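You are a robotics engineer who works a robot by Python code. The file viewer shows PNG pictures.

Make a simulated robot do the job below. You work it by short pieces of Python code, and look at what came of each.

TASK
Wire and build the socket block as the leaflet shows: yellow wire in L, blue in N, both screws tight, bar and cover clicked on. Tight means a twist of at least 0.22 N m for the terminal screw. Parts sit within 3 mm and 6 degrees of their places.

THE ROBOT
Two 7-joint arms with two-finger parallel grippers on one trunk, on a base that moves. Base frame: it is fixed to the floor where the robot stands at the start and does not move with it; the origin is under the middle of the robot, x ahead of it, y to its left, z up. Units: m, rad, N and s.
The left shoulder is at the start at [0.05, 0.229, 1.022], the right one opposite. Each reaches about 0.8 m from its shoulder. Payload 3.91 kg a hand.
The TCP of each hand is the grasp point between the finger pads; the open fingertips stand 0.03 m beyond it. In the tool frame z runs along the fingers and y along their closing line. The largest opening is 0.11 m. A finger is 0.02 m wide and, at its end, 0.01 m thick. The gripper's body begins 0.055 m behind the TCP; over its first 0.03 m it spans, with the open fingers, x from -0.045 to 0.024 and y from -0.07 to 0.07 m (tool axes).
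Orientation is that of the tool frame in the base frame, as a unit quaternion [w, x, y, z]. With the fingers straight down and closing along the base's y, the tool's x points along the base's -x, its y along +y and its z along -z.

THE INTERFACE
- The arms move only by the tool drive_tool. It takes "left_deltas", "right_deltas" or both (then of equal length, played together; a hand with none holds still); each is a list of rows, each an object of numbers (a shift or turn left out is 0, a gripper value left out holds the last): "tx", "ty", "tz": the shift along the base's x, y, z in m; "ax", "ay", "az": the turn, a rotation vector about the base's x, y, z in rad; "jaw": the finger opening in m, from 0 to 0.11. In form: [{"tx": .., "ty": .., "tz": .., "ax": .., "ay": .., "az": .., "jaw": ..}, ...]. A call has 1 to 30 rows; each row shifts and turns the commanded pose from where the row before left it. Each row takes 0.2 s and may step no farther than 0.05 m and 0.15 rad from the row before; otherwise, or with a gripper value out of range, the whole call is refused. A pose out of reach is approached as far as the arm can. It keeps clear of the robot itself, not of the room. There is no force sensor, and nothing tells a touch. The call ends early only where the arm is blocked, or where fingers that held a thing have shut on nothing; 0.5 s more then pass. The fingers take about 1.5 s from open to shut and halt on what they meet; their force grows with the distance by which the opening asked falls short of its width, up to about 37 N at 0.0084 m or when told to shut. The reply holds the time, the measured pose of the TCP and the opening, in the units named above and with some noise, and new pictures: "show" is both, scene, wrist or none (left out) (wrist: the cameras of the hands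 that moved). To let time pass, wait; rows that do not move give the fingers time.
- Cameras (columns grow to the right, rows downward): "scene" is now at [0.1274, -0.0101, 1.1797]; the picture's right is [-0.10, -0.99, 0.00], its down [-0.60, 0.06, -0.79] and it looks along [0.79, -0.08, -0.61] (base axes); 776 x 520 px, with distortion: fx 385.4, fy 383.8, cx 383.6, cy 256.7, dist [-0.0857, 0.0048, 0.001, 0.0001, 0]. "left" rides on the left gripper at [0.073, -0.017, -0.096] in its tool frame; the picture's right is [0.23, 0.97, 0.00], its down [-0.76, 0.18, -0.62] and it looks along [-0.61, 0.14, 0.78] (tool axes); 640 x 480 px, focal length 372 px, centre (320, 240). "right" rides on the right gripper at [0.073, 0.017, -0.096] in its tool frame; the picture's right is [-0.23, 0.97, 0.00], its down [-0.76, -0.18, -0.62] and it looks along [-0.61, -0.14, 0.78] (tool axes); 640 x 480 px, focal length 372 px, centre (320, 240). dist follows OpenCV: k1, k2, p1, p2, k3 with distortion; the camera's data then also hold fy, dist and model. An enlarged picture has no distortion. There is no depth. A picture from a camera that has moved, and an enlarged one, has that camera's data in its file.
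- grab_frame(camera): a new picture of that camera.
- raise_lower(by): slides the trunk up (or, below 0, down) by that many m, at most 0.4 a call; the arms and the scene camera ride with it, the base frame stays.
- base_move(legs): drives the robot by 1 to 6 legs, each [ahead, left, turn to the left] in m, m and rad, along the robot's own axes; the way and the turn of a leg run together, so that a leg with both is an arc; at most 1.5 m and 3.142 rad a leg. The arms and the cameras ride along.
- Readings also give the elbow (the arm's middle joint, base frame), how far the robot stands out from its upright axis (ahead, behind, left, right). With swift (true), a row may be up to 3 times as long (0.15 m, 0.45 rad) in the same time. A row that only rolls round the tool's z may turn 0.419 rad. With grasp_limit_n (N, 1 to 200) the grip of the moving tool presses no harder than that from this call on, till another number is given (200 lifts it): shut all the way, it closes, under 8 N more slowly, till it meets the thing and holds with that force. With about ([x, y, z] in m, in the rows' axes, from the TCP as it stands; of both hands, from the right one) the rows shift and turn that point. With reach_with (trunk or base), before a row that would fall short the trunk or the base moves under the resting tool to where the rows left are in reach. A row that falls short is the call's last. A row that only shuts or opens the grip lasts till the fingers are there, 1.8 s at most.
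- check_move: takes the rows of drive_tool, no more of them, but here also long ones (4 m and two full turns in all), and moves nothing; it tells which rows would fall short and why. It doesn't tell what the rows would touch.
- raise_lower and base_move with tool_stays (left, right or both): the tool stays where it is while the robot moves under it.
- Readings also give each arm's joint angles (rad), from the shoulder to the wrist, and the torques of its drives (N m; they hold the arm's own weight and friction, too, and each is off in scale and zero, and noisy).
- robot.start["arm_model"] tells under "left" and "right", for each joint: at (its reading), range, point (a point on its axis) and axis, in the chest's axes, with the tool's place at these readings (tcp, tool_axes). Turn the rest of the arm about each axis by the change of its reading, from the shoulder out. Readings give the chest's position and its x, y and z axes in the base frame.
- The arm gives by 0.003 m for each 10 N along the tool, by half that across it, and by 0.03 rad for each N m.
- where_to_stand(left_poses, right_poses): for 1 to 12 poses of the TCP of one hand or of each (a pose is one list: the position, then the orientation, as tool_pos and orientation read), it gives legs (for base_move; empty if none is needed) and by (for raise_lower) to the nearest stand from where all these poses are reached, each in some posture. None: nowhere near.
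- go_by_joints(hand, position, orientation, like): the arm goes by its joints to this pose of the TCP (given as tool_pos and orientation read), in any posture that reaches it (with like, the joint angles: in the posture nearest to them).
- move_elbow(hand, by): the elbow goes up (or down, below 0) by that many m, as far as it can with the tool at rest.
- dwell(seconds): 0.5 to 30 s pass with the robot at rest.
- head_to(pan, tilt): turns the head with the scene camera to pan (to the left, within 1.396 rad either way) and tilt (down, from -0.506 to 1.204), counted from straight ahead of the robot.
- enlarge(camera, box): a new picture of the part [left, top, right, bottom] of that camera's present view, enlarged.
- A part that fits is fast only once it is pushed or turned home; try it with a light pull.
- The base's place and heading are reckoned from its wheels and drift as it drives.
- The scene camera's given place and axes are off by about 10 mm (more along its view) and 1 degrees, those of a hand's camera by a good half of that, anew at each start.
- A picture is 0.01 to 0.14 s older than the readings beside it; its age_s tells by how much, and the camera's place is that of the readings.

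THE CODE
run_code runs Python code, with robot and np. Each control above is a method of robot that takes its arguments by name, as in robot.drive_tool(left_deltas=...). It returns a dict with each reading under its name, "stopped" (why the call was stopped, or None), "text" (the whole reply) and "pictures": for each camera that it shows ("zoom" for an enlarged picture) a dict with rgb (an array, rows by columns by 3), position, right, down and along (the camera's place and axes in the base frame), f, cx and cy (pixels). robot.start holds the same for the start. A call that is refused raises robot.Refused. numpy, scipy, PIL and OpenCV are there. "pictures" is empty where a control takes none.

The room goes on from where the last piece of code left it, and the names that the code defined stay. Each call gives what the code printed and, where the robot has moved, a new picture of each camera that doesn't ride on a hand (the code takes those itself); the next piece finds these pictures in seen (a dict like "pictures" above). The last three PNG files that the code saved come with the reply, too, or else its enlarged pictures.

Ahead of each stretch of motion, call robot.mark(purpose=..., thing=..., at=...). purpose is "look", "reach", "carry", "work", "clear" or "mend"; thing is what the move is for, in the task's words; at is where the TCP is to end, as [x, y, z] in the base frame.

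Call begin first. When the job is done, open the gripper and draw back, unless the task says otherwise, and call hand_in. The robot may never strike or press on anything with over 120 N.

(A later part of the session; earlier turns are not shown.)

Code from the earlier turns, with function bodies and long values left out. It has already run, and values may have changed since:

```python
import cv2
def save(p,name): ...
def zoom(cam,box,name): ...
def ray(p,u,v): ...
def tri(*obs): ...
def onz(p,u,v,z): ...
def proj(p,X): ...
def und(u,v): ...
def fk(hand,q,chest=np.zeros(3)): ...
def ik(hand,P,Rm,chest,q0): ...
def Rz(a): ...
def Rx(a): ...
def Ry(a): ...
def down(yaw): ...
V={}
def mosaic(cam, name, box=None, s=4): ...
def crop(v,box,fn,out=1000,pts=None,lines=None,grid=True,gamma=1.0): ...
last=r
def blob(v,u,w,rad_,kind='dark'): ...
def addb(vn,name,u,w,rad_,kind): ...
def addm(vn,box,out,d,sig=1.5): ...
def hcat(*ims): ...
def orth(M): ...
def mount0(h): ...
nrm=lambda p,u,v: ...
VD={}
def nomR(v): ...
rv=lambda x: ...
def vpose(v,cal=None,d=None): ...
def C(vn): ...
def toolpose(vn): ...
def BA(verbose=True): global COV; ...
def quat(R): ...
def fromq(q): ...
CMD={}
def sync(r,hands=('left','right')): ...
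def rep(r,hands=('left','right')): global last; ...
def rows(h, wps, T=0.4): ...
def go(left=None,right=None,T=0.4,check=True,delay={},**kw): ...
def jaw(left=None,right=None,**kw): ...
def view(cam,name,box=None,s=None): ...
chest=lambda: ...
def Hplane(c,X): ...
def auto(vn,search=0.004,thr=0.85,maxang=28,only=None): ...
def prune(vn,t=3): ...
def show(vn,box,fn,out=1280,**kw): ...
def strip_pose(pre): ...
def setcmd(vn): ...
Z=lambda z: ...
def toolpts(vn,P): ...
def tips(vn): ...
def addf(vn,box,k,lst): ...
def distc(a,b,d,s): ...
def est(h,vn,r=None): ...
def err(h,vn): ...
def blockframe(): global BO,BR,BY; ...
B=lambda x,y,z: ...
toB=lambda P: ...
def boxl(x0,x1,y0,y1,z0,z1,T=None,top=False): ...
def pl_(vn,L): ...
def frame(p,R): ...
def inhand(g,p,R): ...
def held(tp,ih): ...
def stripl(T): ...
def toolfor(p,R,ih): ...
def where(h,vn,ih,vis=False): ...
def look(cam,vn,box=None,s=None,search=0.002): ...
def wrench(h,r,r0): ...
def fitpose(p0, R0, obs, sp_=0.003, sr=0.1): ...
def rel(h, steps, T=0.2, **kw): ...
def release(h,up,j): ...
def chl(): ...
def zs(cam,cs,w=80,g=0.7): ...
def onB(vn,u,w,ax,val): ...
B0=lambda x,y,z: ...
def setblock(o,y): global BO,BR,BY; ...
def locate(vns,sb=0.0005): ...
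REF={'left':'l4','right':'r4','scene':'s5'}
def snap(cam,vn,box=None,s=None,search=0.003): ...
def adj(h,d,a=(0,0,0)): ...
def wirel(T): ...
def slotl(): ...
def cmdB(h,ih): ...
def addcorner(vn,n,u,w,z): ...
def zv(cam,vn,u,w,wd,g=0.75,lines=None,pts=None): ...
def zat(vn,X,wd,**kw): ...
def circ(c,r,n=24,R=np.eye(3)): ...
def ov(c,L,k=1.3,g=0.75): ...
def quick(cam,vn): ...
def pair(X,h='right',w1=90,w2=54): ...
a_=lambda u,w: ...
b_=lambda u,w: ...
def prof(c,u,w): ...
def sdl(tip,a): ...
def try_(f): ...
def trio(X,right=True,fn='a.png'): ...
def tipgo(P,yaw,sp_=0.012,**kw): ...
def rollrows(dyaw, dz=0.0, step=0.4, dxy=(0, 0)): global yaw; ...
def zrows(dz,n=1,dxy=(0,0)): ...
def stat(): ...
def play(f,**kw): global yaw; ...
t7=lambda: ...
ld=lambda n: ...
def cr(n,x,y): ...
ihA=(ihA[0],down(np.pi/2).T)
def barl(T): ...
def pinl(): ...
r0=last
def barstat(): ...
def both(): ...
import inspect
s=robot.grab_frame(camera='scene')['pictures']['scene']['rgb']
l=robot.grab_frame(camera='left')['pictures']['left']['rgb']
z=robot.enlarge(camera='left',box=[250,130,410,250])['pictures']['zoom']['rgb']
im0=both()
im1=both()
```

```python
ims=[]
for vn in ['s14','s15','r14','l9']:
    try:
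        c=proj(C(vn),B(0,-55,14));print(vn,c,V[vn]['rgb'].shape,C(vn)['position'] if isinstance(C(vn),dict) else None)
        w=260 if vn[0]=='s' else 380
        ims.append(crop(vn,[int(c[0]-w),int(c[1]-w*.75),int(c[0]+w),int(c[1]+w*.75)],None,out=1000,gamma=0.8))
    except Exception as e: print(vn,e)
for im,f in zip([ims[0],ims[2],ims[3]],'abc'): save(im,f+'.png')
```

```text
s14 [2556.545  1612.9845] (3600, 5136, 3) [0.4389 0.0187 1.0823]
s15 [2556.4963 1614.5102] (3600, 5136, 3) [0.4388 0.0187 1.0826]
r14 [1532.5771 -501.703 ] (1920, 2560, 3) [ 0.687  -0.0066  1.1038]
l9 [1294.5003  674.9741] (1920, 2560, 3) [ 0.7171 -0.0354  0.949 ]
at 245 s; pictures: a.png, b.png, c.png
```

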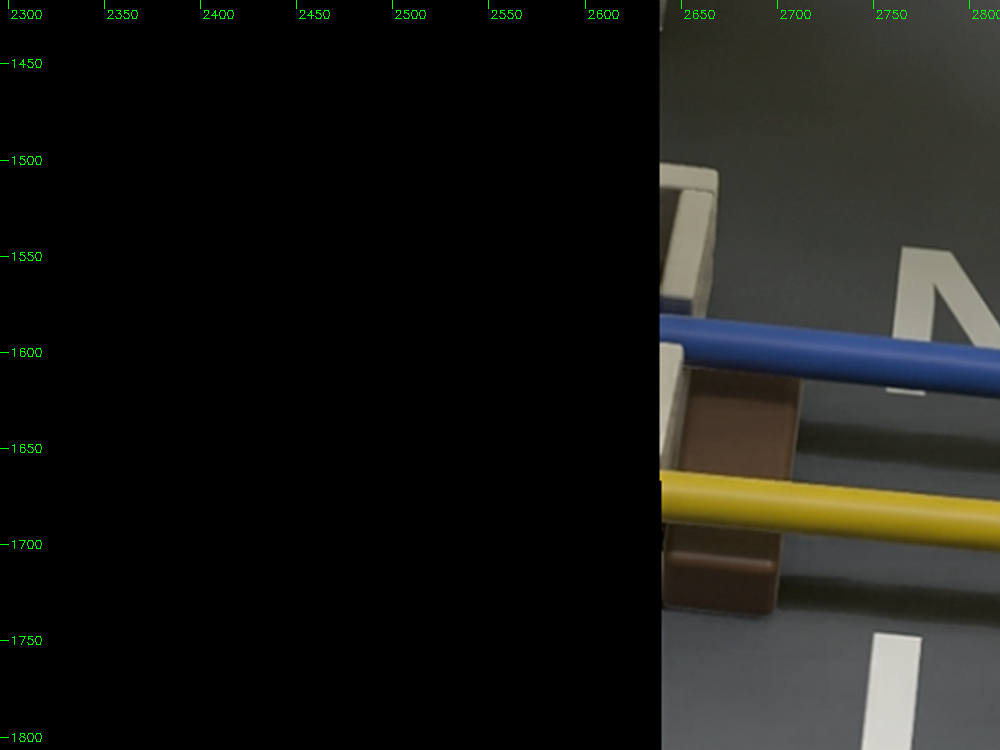

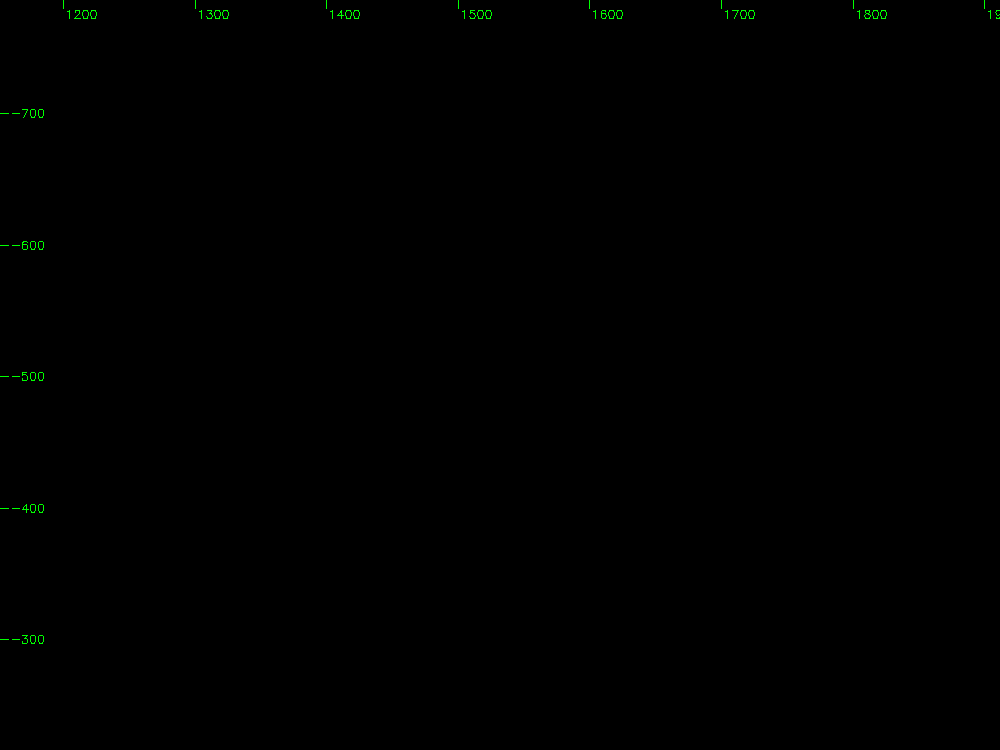

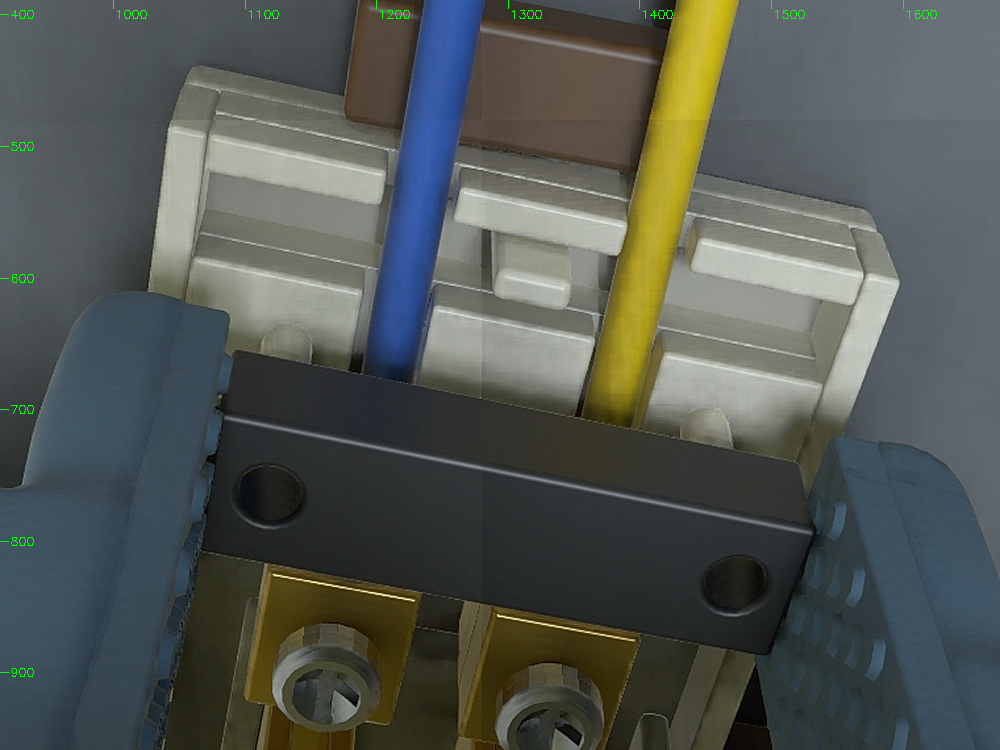

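```python
robot.mark(purpose='mend',thing='bar',at=[float(x) for x in CMD['left'][0]+Z(0.015)])
r=rel('left',[((0,0,15),None,0.03)])
r1=dict(last)
print(wrench('left',last,r0))
snap('left','l10');snap('scene','s16',box=[240,130,480,290])
locate(['l10','s16'],0.0007)
print(ihA)
sp=where('left','l10',ihA,True);sp=where('left','l9',ihA);cmdB('left',ihA)
save(robot.grab_frame(camera='right')['pictures']['right']['rgb'],'c.png')
show('l10',[900,330,1700,950],'a.png',gamma=0.7)
c=proj(C('s16'),B(0,-50,14));show('s16',[int(c[0]-220),int(c[1]-180),int(c[0]+220),int(c[1]+200)],'b.png',out=1000,gamma=0.7)
```

```text
t 246.0 left [0.7051, 0.0395, 0.8593] rot [85.1 -0.1  0.1] gap 0.0431 q [1.953, 0.407, -1.655, 1.854, -1.215, 1.543, -0.23] tau [11.83, 0.46, 5.11, -1.65, -0.01, 0.0, 0.12] el [0.64 0.34 1.05]
[ 0.93  0.5  -0.48 -0.13  0.09 -0.07]
l10 corr [-0.3 -0.3  1.   0.3  0.1 -3.2] {'c1f': 0.3, 'c1n': 0.4, 'c2f': 0.1, 'c2n': 0.2, 'c3f': 0.2, 'c3n': 0.2, 'N': 1.3, 'Bfr': 0.7, 'Bnr': 0.6, 'Hnl': 2.0, 'Hnr': 1.7, 'Hfl': 0.8, 'Rnl': 2.6, 'N1': 0.7, 'N2': 0.9, 'N4': 0.7}
s16 corr [-0.2 -0.2 -0.1 -0.4 -0.2  1.1] {'c1f': 0.1, 'c1n': 0.0, 'red': 0.2, 'Bfl': 0.9, 'Bfr': 0.5, 'Bnr': 2.2, 'Bnl': 0.9, 'Bnlb': 1.7, 'Hnl': 0.9, 'Hfl': 2.6, 'Rfl': 0.8, 'Rfr': 0.2, 'Rnl': 0.1, 'Rnr': 0.9, 'L': 0.5, 'N1': 0.3, 'N2': 0.3, 'L1': 0.5, 'L2': 0.3}
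block shift [0.01 0.   0.  ] -1.6
(array([-0.001 ,  0.    ,  0.0335]), array([[-0., -1.,  0.],
       [-1.,  0.,  0.],
       [ 0.,  0., -1.]]))
part in block frame [ -0.58 -54.33  34.02] [ 0.15 -0.04 -0.42]
part in block frame [ -0.55 -54.12  33.04] [ 0.13 -0.05 -0.24]
cmd part [ -0.35 -54.11  32.9 ] [ 0.    0.   -0.09]
at 246 s; pictures: scene, c.png, a.png, b.png
```

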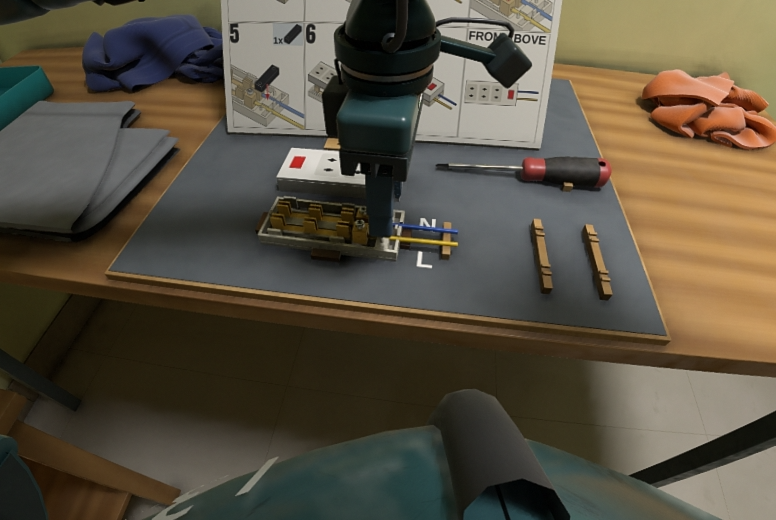

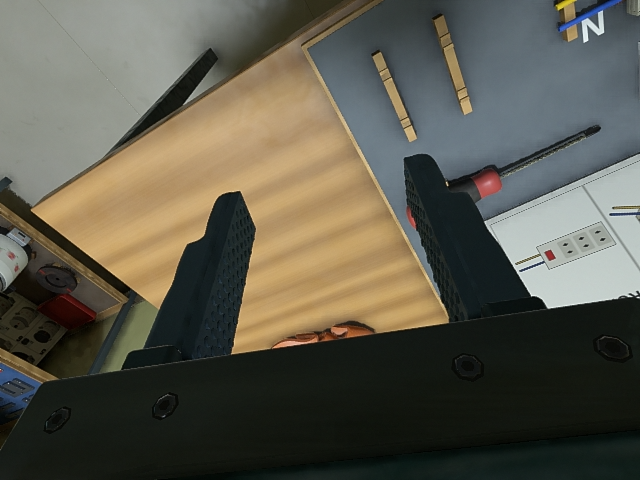

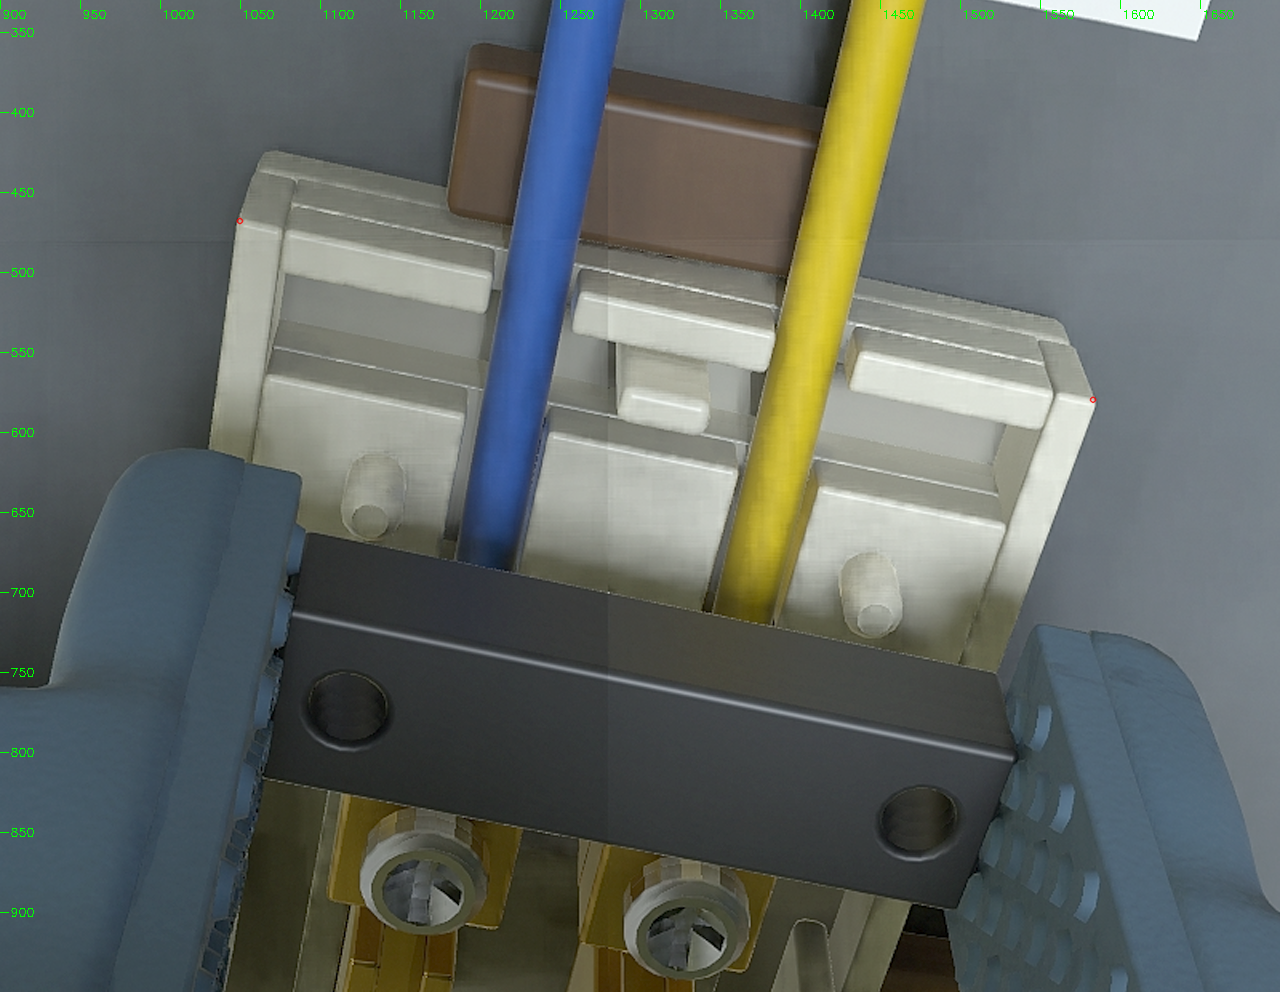

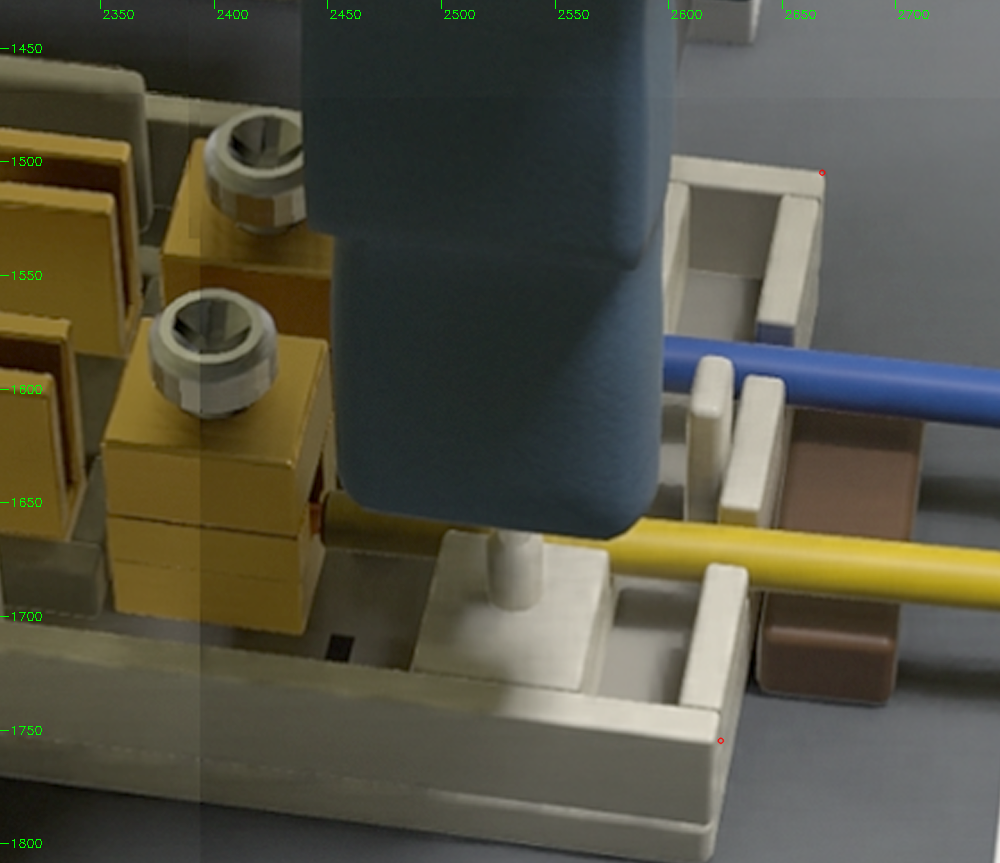

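```python
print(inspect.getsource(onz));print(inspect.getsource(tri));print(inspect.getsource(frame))
L=boxl(-26,-12.2,-60,-48,9,14)+boxl(-6.8,6.8,-60,-48,9,14)+boxl(12.2,26,-60,-48,9,14)+boxl(-29,29,-70,70,0,14)
for sx in(-1,1):
    L+=circ(B(sx*17.5,-54,14),2)+circ(B(sx*17.5,-54,20),1.2)
crop('l10',[1000,400,1620,800],'a.png',out=1400,gamma=0.8,lines=pl_('l10',L))
c=proj(C('s16'),B(0,-50,14));crop('s16',[int(c[0]-120),int(c[1]-140),int(c[0]+180),int(c[1]+210)],'b.png',out=1200,gamma=0.7,lines=pl_('s16',L))
save(np.concatenate([cv2.resize((255*(i[170:400,0:640]/255.)**0.7).astype(np.uint8),None,fx=2,fy=2,interpolation=cv2.INTER_CUBIC) for i in(im0,im1)]),'c.png')
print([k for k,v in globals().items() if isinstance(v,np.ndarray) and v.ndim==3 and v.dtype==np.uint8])
```

```text
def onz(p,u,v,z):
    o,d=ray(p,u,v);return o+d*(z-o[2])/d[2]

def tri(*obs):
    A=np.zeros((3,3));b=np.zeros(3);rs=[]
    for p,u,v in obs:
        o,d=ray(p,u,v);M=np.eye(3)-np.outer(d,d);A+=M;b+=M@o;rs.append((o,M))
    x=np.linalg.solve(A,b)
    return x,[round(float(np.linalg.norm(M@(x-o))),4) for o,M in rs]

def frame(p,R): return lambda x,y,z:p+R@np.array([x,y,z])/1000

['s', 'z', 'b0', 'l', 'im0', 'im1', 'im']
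at 246 s; pictures: a.png, b.png, c.png
```

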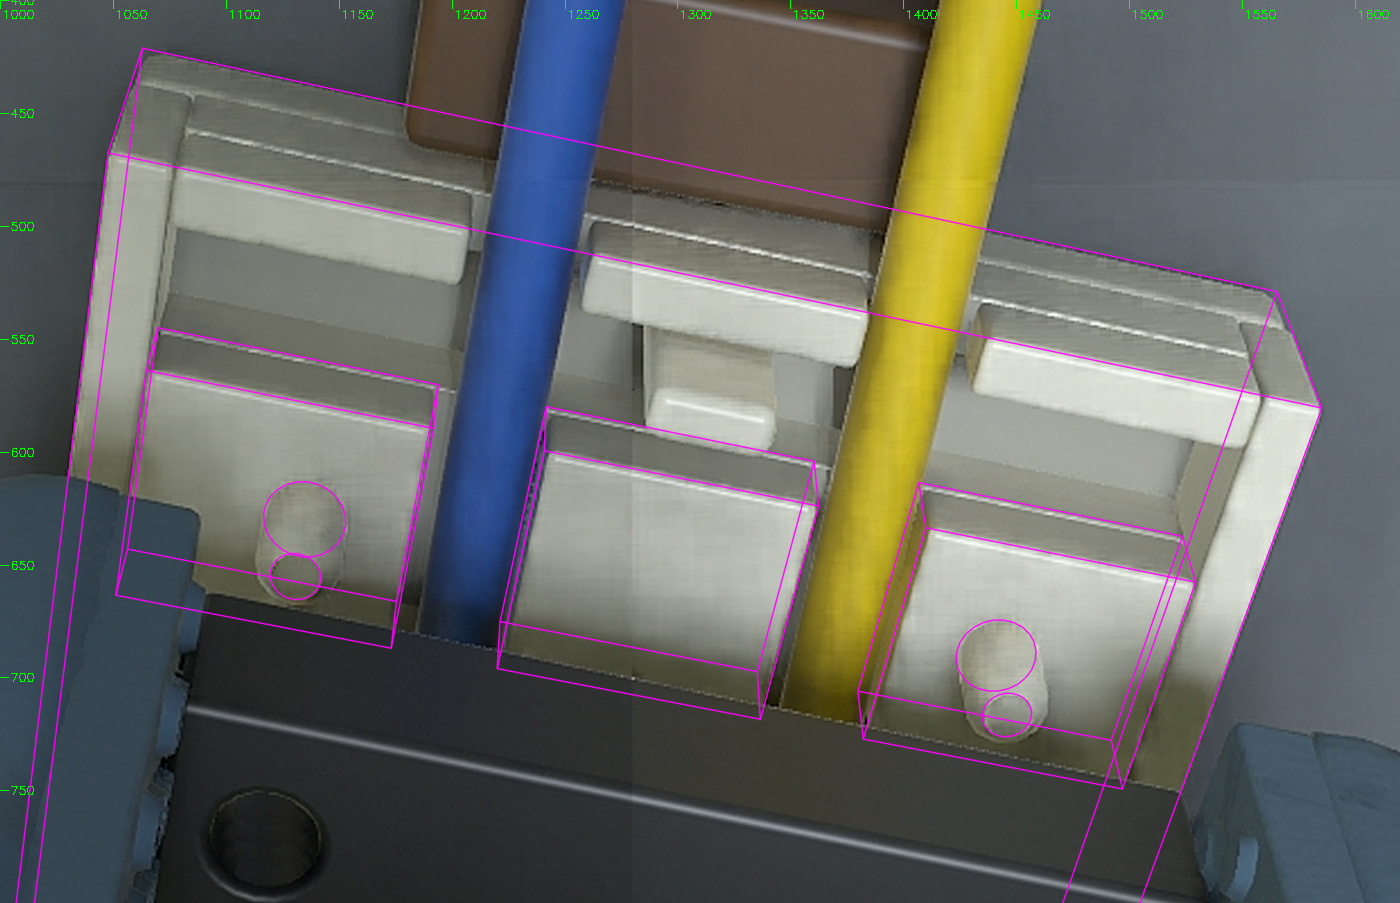

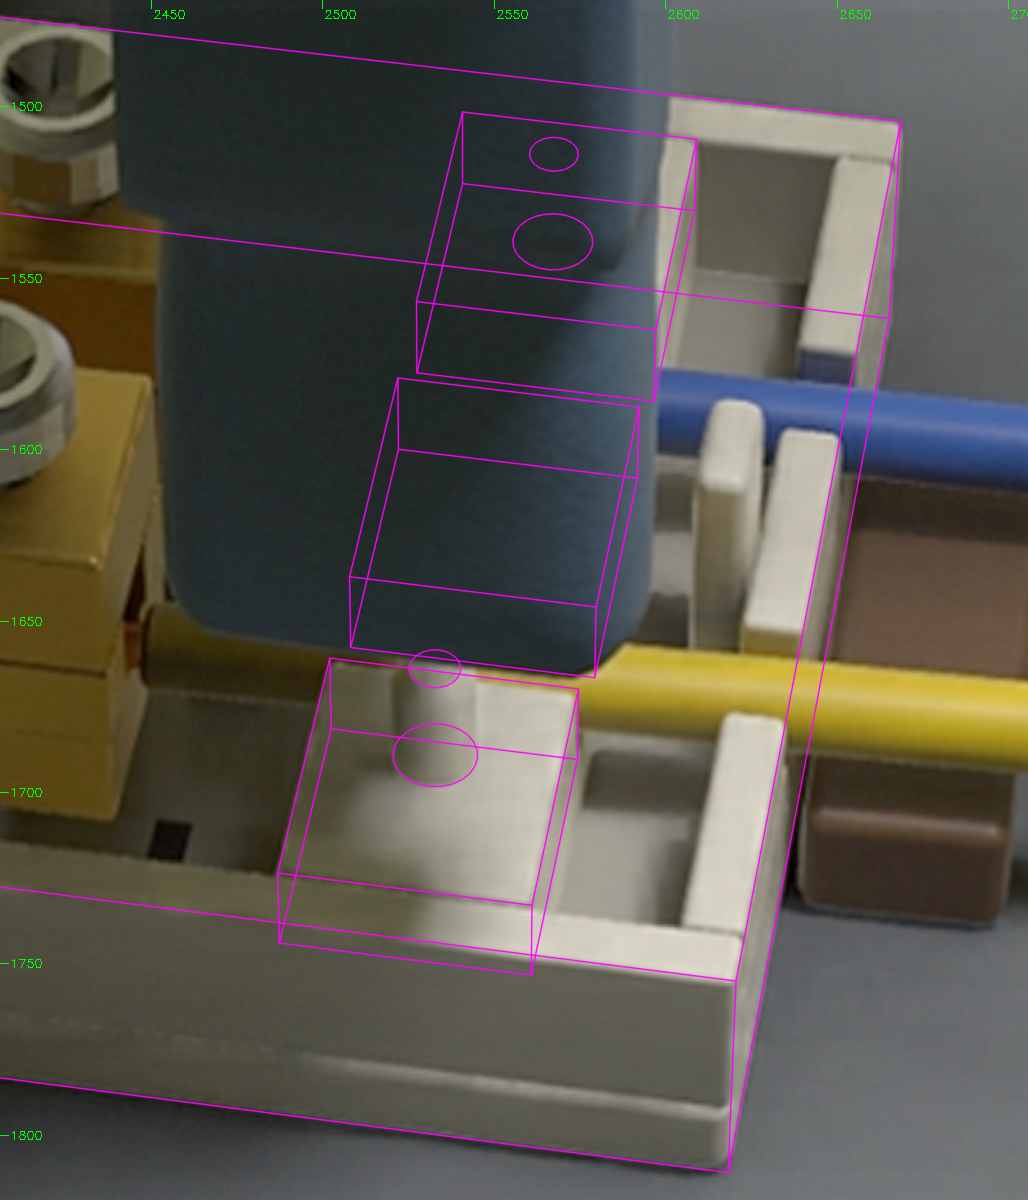

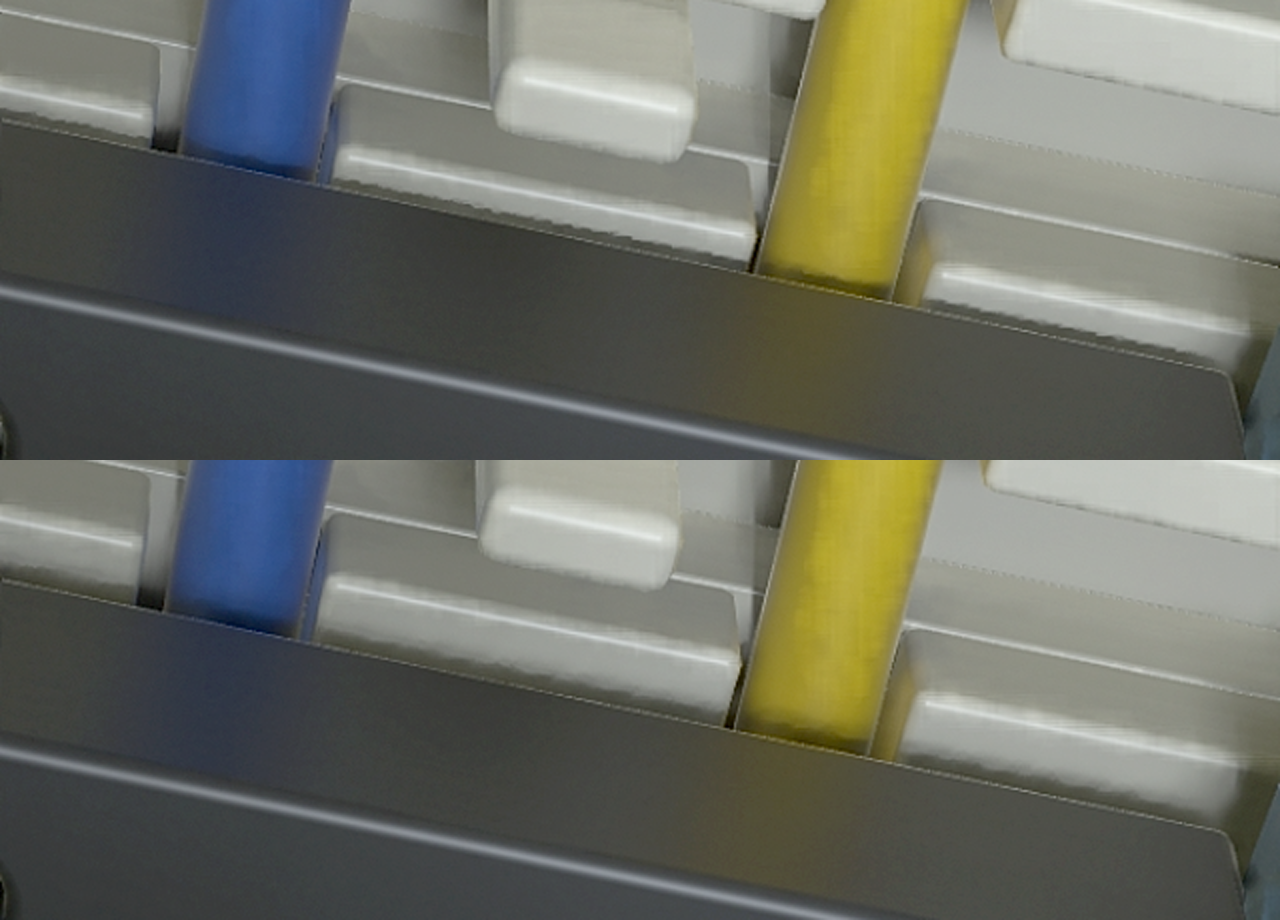

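```python
sp=held(toolpose('l10'),ihA);p0=sp[0]+Z(0.0013)
k=1.6;bx=np.array([900,330,1700,950])
pb,Rb=fitpose(p0,sp[1],[('l10',bx,k,{(17.5,0,10):(347,709),(-17.5,0,10):(918,821.5),(-22,-6,10):(1018,755),(22,-6,10):(291,607),(22,6,10):(262,778),(-22,6,10):(959,910),(-22,-6,0):(999,671),(22,-6,0):(304,530)})],sr=0.01)
ihB=inhand(toolpose('l10'),pb,Rb);print(ihB,ihA[0])
T=frame(pb,Rb)
crop('l10',[1040,630,1580,930],'a.png',out=1400,gamma=0.6,lines=pl_('l10',boxl(-22,22,-6,6,0,10,T)+circ(T(17.5,0,10),2.3)+circ(T(-17.5,0,10),2.3)))
# camera shift for im0/im1 from matched seat corners
zc=robot.enlarge(camera='left',box=[285,132,385,207])['pictures']['zoom'];print(zc['f'],zc['cx'],zc['cy'],zc['along'],V['l10']['along'])
def zproj(X,dp=np.zeros(3)):
    c=C('l10');Rn=rv(VD['l10'][3:])@np.c_[zc['right'],zc['down'],zc['along']]
    P=(X-c['position']-dp)@Rn;return P[...,:2]/P[...,2:]*zc['f']+[zc['cx'],zc['cy']]
im=(255*(zc['rgb']/255.)**0.8).astype(np.uint8).copy()
for a,b in L[:36]: cv2.line(im,tuple(zproj(a).round().astype(int)),tuple(zproj(b).round().astype(int)),(255,0,255),1)
save(im,'b.png')
for h in (0,1,2,3,5):
    dp=B(0,-54,14+h)-pb
    print(h,[zproj(B(*x),dp).round(1) for x in[(6.8,-60,14),(-6.8,-60,14),(6.8,-70,14),(-6.8,-70,14)]],zproj(T(6.8,-6,0)).round(1),zproj(T(-6.8,-6,0)).round(1))
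```

```text
res [ 1.3  0.7 -0.3 -0.1  0.6 -0.6 -0.9  0.1 -0.6  0.8 -0.8  1.  -0.4 -0.8  1.  -1.1]
fit in block frame [ -0.75 -53.64  33.82] [ 0.32  0.29 -0.56]
(array([-0.0017,  0.0002,  0.0337]), array([[ 0.0026, -1.    ,  0.0031],
       [-1.    , -0.0026, -0.0058],
       [ 0.0058, -0.0031, -1.    ]])) [-0.001   0.      0.0335]
2379.9 224.0 691.2 [-0.0885  0.6175 -0.7816] [-0.0885  0.6175 -0.7816]
0 [array([166.6, 255.9]), array([380.5, 299. ]), array([201.4, 107.6]), array([424.1, 154.5])] [167.8 254.6] [381.2 300.1]
1 [array([166.9, 248.1]), array([379.7, 291. ]), array([201.6, 100.3]), array([423., 147.])] [167.8 254.6] [381.2 300.1]
2 [array([167.3, 240.3]), array([378.9, 283.2]), array([201.7,  93. ]), array([421.9, 139.6])] [167.8 254.6] [381.2 300.1]
3 [array([167.6, 232.7]), array([378.2, 275.4]), array([201.9,  85.9]), array([420.9, 132.3])] [167.8 254.6] [381.2 300.1]
5 [array([168.2, 217.7]), array([376.6, 260.2]), array([202.2,  71.8]), array([418.8, 117.9])] [167.8 254.6] [381.2 300.1]
at 246 s; pictures: a.png, b.png
```

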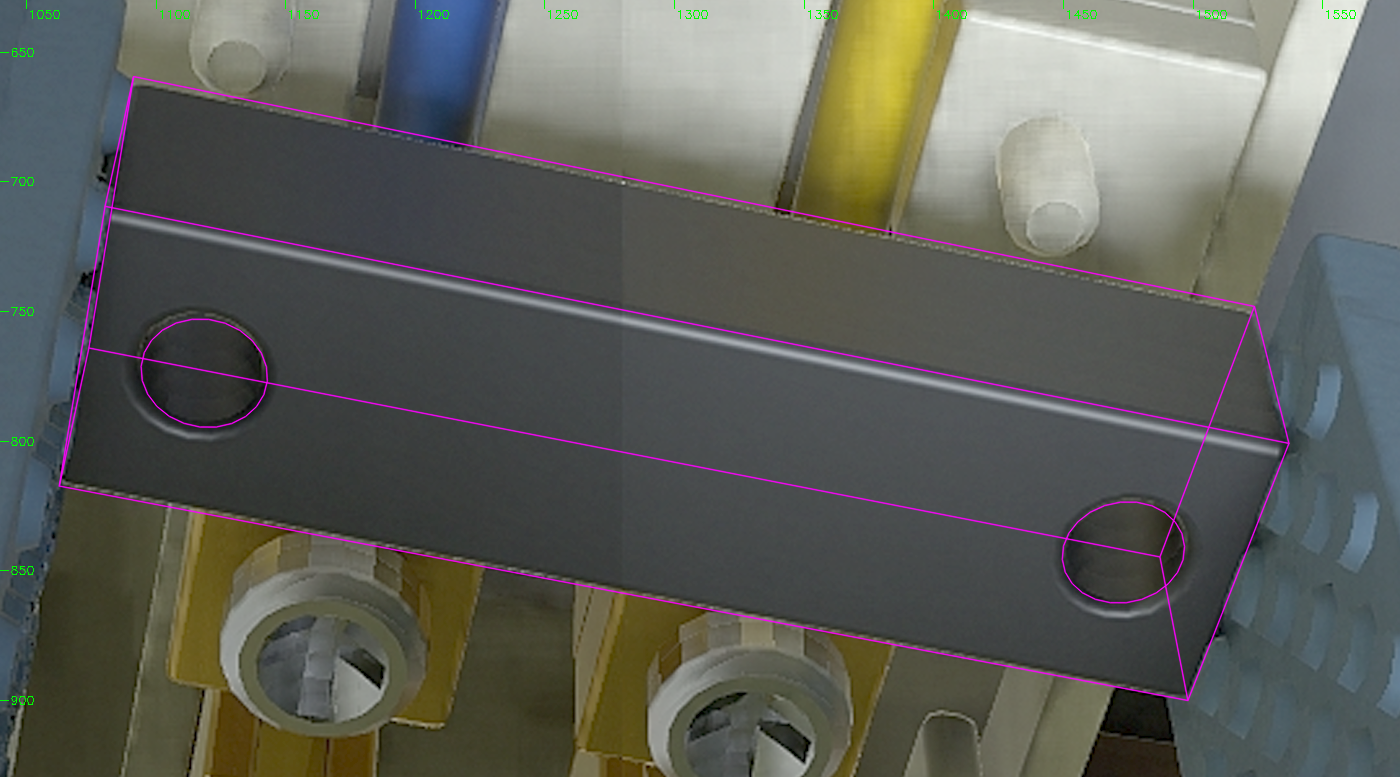

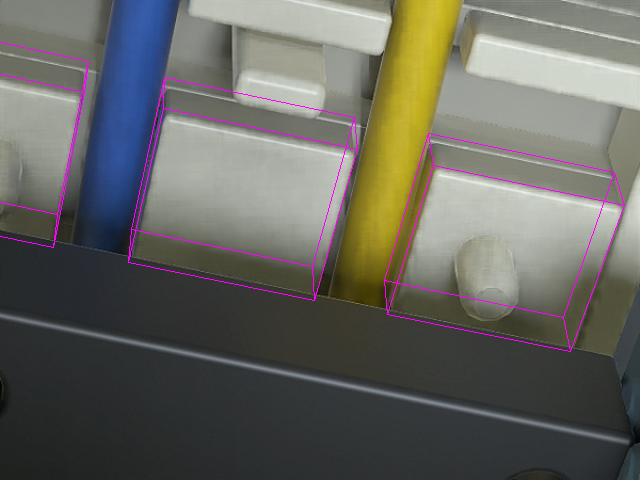

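```python
ihB=inhand(toolpose('l10'),pb+BR@np.array([0.03,-0.11,0.18])/1000,Rb)
REF['left']='l10';REF['scene']='s16';r0=r1
def barvis(n):
    snap('left',n,box=[0,0,480,300]);snap('scene',n+'s',box=[240,130,480,290]);locate([n,n+'s'],0.0005)
    where('left',n,ihB,True);where('left','l10',ihB);cmdB('left',ihB);print(wrench('left',last,r0))
    return np.concatenate([zs('left',[(335,170)],100,0.8),zs('scene',[(395,247)],44,0.9)[:,68:708]])
robot.mark(purpose='carry',thing='bar',at=[float(x) for x in CMD['left'][0]-Z(0.02)])
r=rel('left',[((0.6,-0.25,-10),(-0.2,-0.2,0.35),0.025),((0,0,-6.5),None,0.008)])
im2=barvis('l11');save(im2,'a.png')
```

```text
t 247.8 left [0.7062, 0.0401, 0.8417] rot [85.5 -0.   0.2] gap 0.0431 q [1.927, 0.405, -1.676, 1.869, -1.248, 1.517, -0.213] tau [11.2, 0.57, 5.16, -1.44, -0.05, -0.31, 0.1] el [0.65 0.33 1.04]
l11 corr [ 0.3  0.1  0.  -0.1 -0.3  2. ] {'c2f': 0.3, 'c2n': 0.1, 'c3f': 0.5, 'c3n': 0.5, 'N': 1.0, 'Bfr': 0.9, 'Bnr': 1.1, 'Rfl': 2.0, 'Rnl': 2.9, 'Rnr': 3.5, 'N1': 0.4, 'N2': 1.0, 'N4': 0.7}
l11s corr [ 0.   0.  -0.1 -0.1 -0.1  0.4] {'c1f': 0.2, 'c1n': 0.2, 'red': 0.3, 'Bfl': 1.0, 'Bfr': 0.7, 'Bnr': 2.2, 'Bnl': 1.0, 'Bnlb': 1.9, 'Hnl': 0.8, 'Rfl': 0.9, 'Rfr': 0.3, 'Rnl': 0.1, 'Rnr': 0.9, 'L': 0.4, 'N1': 0.3, 'N2': 0.3, 'L1': 0.4, 'L2': 0.3}
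block shift [-0.   -0.09  0.  ] -1.58
part in block frame [ -0.24 -53.92  17.48] [ 0.46  0.24 -0.1 ]
part in block frame [ -0.42 -54.04  17.48] [ 0.46  0.26 -0.22]
cmd part [  0.2  -53.8   16.37] [-0.02  0.13  0.09]
[ 0.62 -0.62  1.56  0.42  0.2   0.02]
at 248 s; pictures: scene, a.png
```

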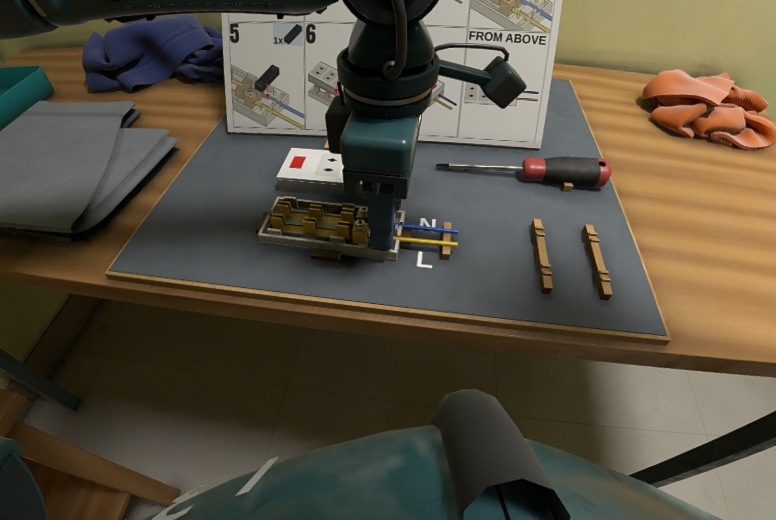

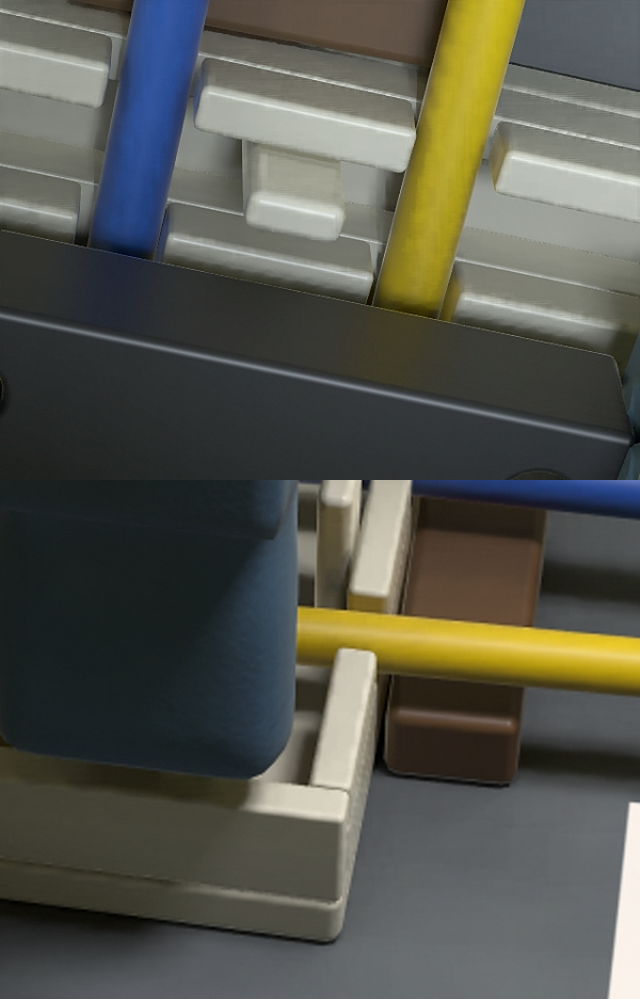

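```python
robot.mark(purpose='work',thing='bar',at=[float(x) for x in CMD['left'][0]-Z(0.003)])
r=rel('left',[((0,0,-4),None,0.005)])
im3=barvis('l12')
save(hcat(im2,im3),'a.png')
```

```text
t 249.0 left [0.7047, 0.0397, 0.8384] rot [85.7 -0.1 -0.5] gap 0.0431 q [1.93, 0.412, -1.691, 1.878, -1.25, 1.492, -0.215] tau [10.67, 0.5, 4.4, -1.44, -0.08, -0.12, 0.08] el [0.64 0.33 1.04]
l12 corr [ 0.1  0.3  0.2  0.5 -0.3  1.4] {'c2f': 0.1, 'c2n': 0.2, 'c3f': 0.4, 'c3n': 0.3, 'N': 1.0, 'Bfr': 0.7, 'Bnr': 1.0, 'Rfl': 1.6, 'Rnl': 3.2, 'Rnr': 3.7, 'N1': 0.5, 'N2': 1.1, 'N4': 0.9}
l12s corr [-0.  -0.1  0.2 -0.1 -0.5  0.3] {'c1n': 0.3, 'red': 0.5, 'Bfl': 0.9, 'Bfr': 0.7, 'Bnr': 2.0, 'Bnl': 0.9, 'Bnlb': 2.0, 'Hnl': 0.7, 'Rfl': 0.8, 'Rfr': 0.1, 'Rnl': 0.1, 'Rnr': 1.0, 'L': 0.5, 'N1': 0.2, 'N2': 0.3, 'L1': 0.4, 'L2': 0.3}
block shift [-0.01 -0.11  0.  ] -1.57
part in block frame [ -0.33 -53.76  14.25] [-0.15  0.11 -0.1 ]
part in block frame [ -0.29 -54.12  14.03] [-0.18  0.13 -0.18]
cmd part [  0.2  -53.78  12.37] [-0.02  0.13  0.08]
[-0.21 -0.56  3.16  0.22  0.04  0.04]
at 249 s; pictures: scene, a.png
```

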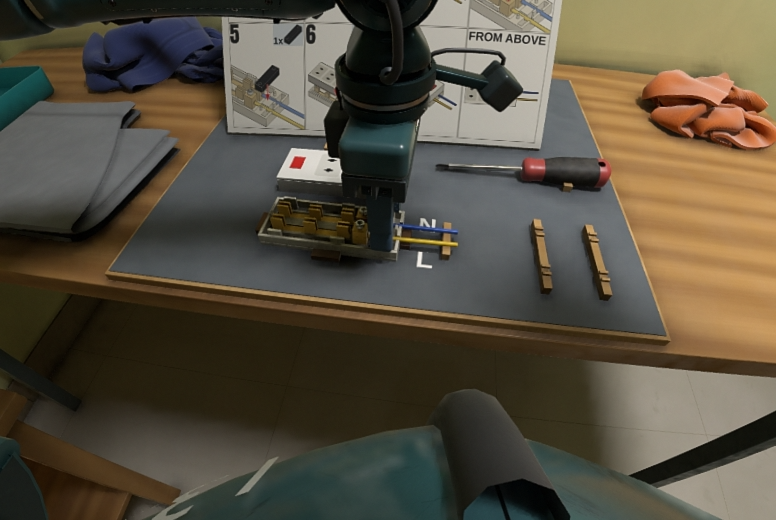

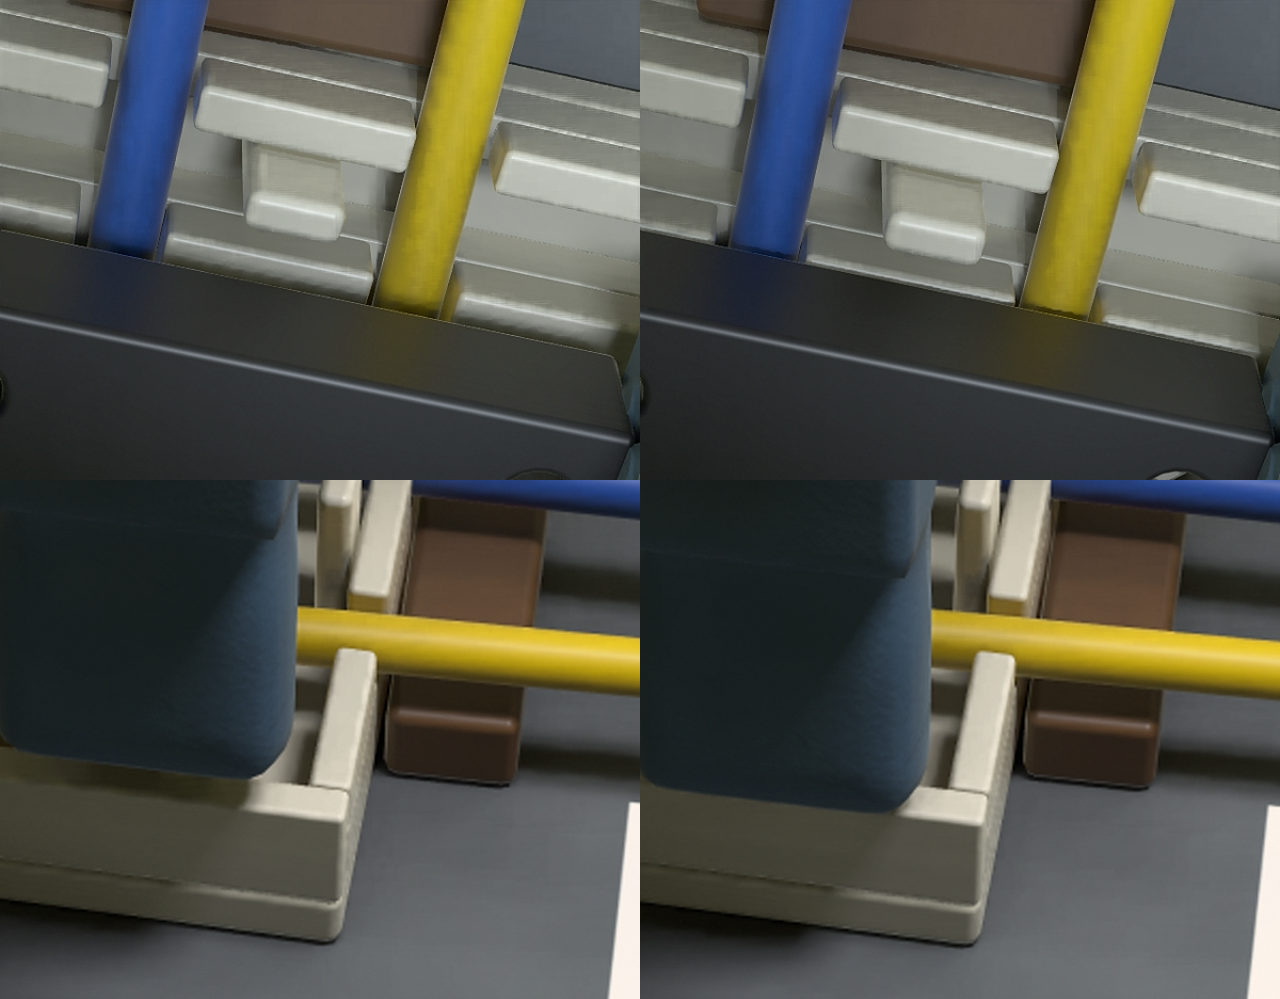

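```python
r=rel('left',[((0,0,-9),None,0.009)])
im4=barvis('l13')
save(hcat(im3,im4),'a.png')
```

```text
t 250.2 left [0.706, 0.0414, 0.8377] rot [85.5 -0.6 -0.4] gap 0.0431 q [1.927, 0.412, -1.693, 1.88, -1.258, 1.489, -0.213] tau [4.78, -1.09, 0.18, 0.05, -0.31, -0.7, 0.12] el [0.64 0.34 1.04]
l13 corr [-0.8  0.2 -0.6  0.1  0.3  2. ] {'c2f': 0.1, 'c2n': 0.1, 'c3f': 0.5, 'c3n': 0.4, 'N': 1.0, 'Bfr': 0.6, 'Bnr': 0.9, 'Rfl': 1.3, 'Rnl': 3.6, 'Rnr': 3.8, 'N1': 0.7, 'N2': 1.2, 'N4': 0.7}
l13s corr [-0.7 -0.1  0.6  0.3 -0.9  0.5] {'c1n': 0.4, 'red': 0.8, 'Bfl': 0.8, 'Bfr': 0.9, 'Bnr': 2.2, 'Bnl': 0.7, 'Bnlb': 2.0, 'Hnl': 0.3, 'Rfl': 0.7, 'Rfr': 0.3, 'Rnl': 0.3, 'Rnr': 0.9, 'L': 0.7, 'N1': 0.2, 'N2': 0.4, 'L1': 0.4, 'L2': 0.1}
block shift [ 0.   -0.12  0.  ] -1.61
part in block frame [ -0.16 -53.59  13.39] [-0.13 -0.1  -0.02]
part in block frame [  0.84 -53.66  13.95] [-0.13 -0.11 -0.13]
cmd part [  0.23 -53.77   3.37] [-0.02  0.13  0.12]
[-0.34  1.61 20.54  0.38  0.35  0.  ]
at 250 s; pictures: scene, a.png
```

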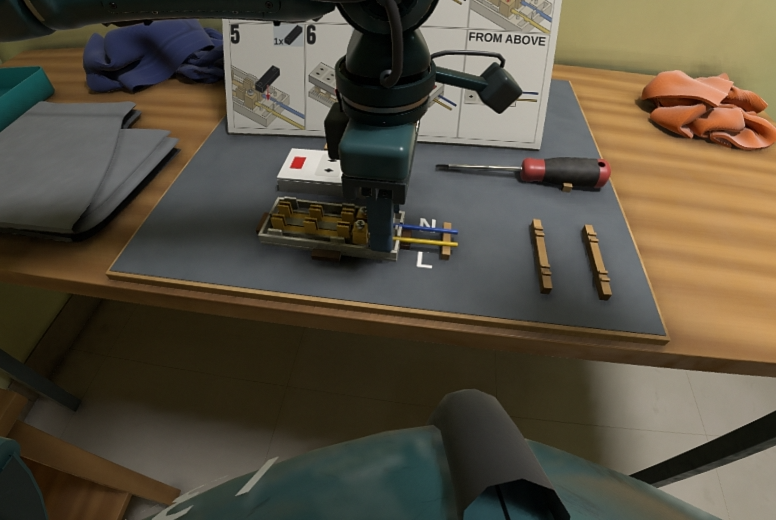

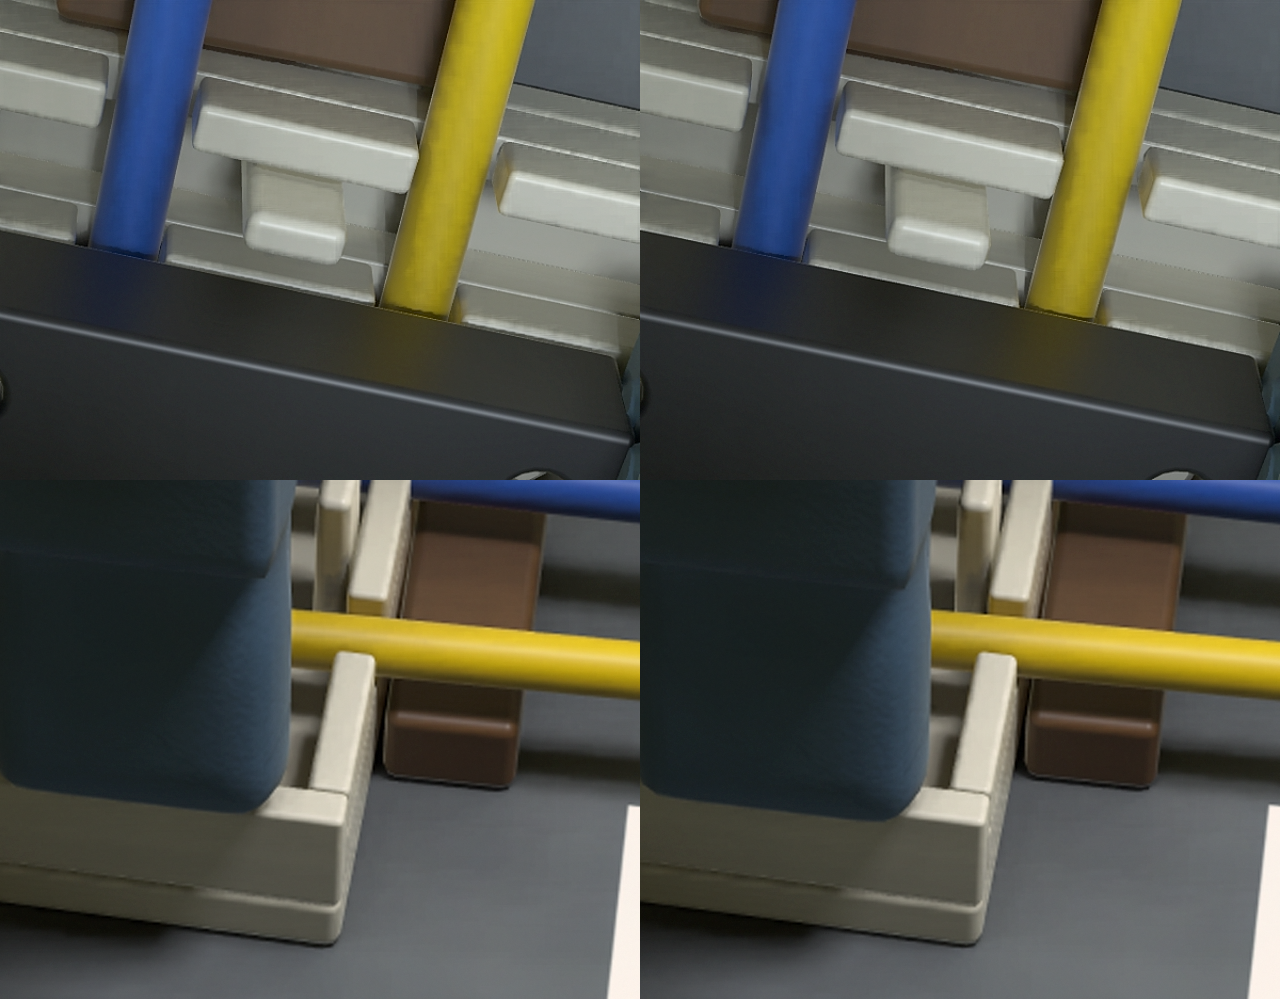

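```python
r=robot.dwell(seconds=0.7);rep(r,['left']);print(wrench('left',last,r0))
r=rel('left',[((0,0,9.6),None,0.012)])
im5=barvis('l14')
save(hcat(im3,im5),'a.png')
```

```text
t 250.9 left [0.706, 0.0414, 0.8377] rot [85.5 -0.6 -0.4] gap 0.0431 q [1.927, 0.412, -1.691, 1.88, -1.257, 1.491, -0.213] tau [5.35, -0.94, -0.09, -0.2, -0.2, -0.61, 0.07] el [0.64 0.34 1.04]
[-1.21  1.41 19.68  0.34  0.06  0.05]
t 252.1 left [0.7062, 0.0414, 0.8379] rot [85.5 -0.2 -0.3] gap 0.0431 q [1.929, 0.412, -1.689, 1.88, -1.253, 1.494, -0.213] tau [11.58, 0.95, 5.46, -1.57, 0.06, -0.04, 0.02] el [0.65 0.33 1.04]
l14 corr [ 0.1  1.  -1.5  0.4 -0.1  2.5] {'c2f': 0.2, 'c2n': 0.2, 'c3f': 0.4, 'c3n': 0.2, 'N': 0.6, 'Bfr': 0.9, 'Bnr': 1.0, 'Rfl': 1.9, 'Rnl': 3.3, 'Rnr': 3.9, 'N1': 0.6, 'N2': 1.0, 'N4': 0.8}
l14s corr [-0.   0.   0.   0.  -0.3  0.4] {'c1n': 0.3, 'red': 0.5, 'Bfl': 0.8, 'Bfr': 0.6, 'Bnr': 2.2, 'Bnl': 0.5, 'Bnlb': 1.5, 'Hnl': 0.6, 'Rfl': 0.8, 'Rfr': 0.1, 'Rnl': 0.1, 'Rnr': 1.0, 'L': 0.5, 'N1': 0.2, 'N2': 0.3, 'L1': 0.4, 'L2': 0.3}
block shift [ 0.02 -0.11  0.  ] -1.55
part in block frame [ -0.18 -53.58  13.36] [-0.07  0.   -0.1 ]
part in block frame [ -0.06 -54.58  14.8 ] [-0.09  0.   -0.25]
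cmd part [  0.15 -53.78  12.97] [-0.02  0.13  0.06]
[ 0.39 -1.69 -0.32  0.38  0.    0.1 ]
at 252 s; pictures: scene, a.png
```

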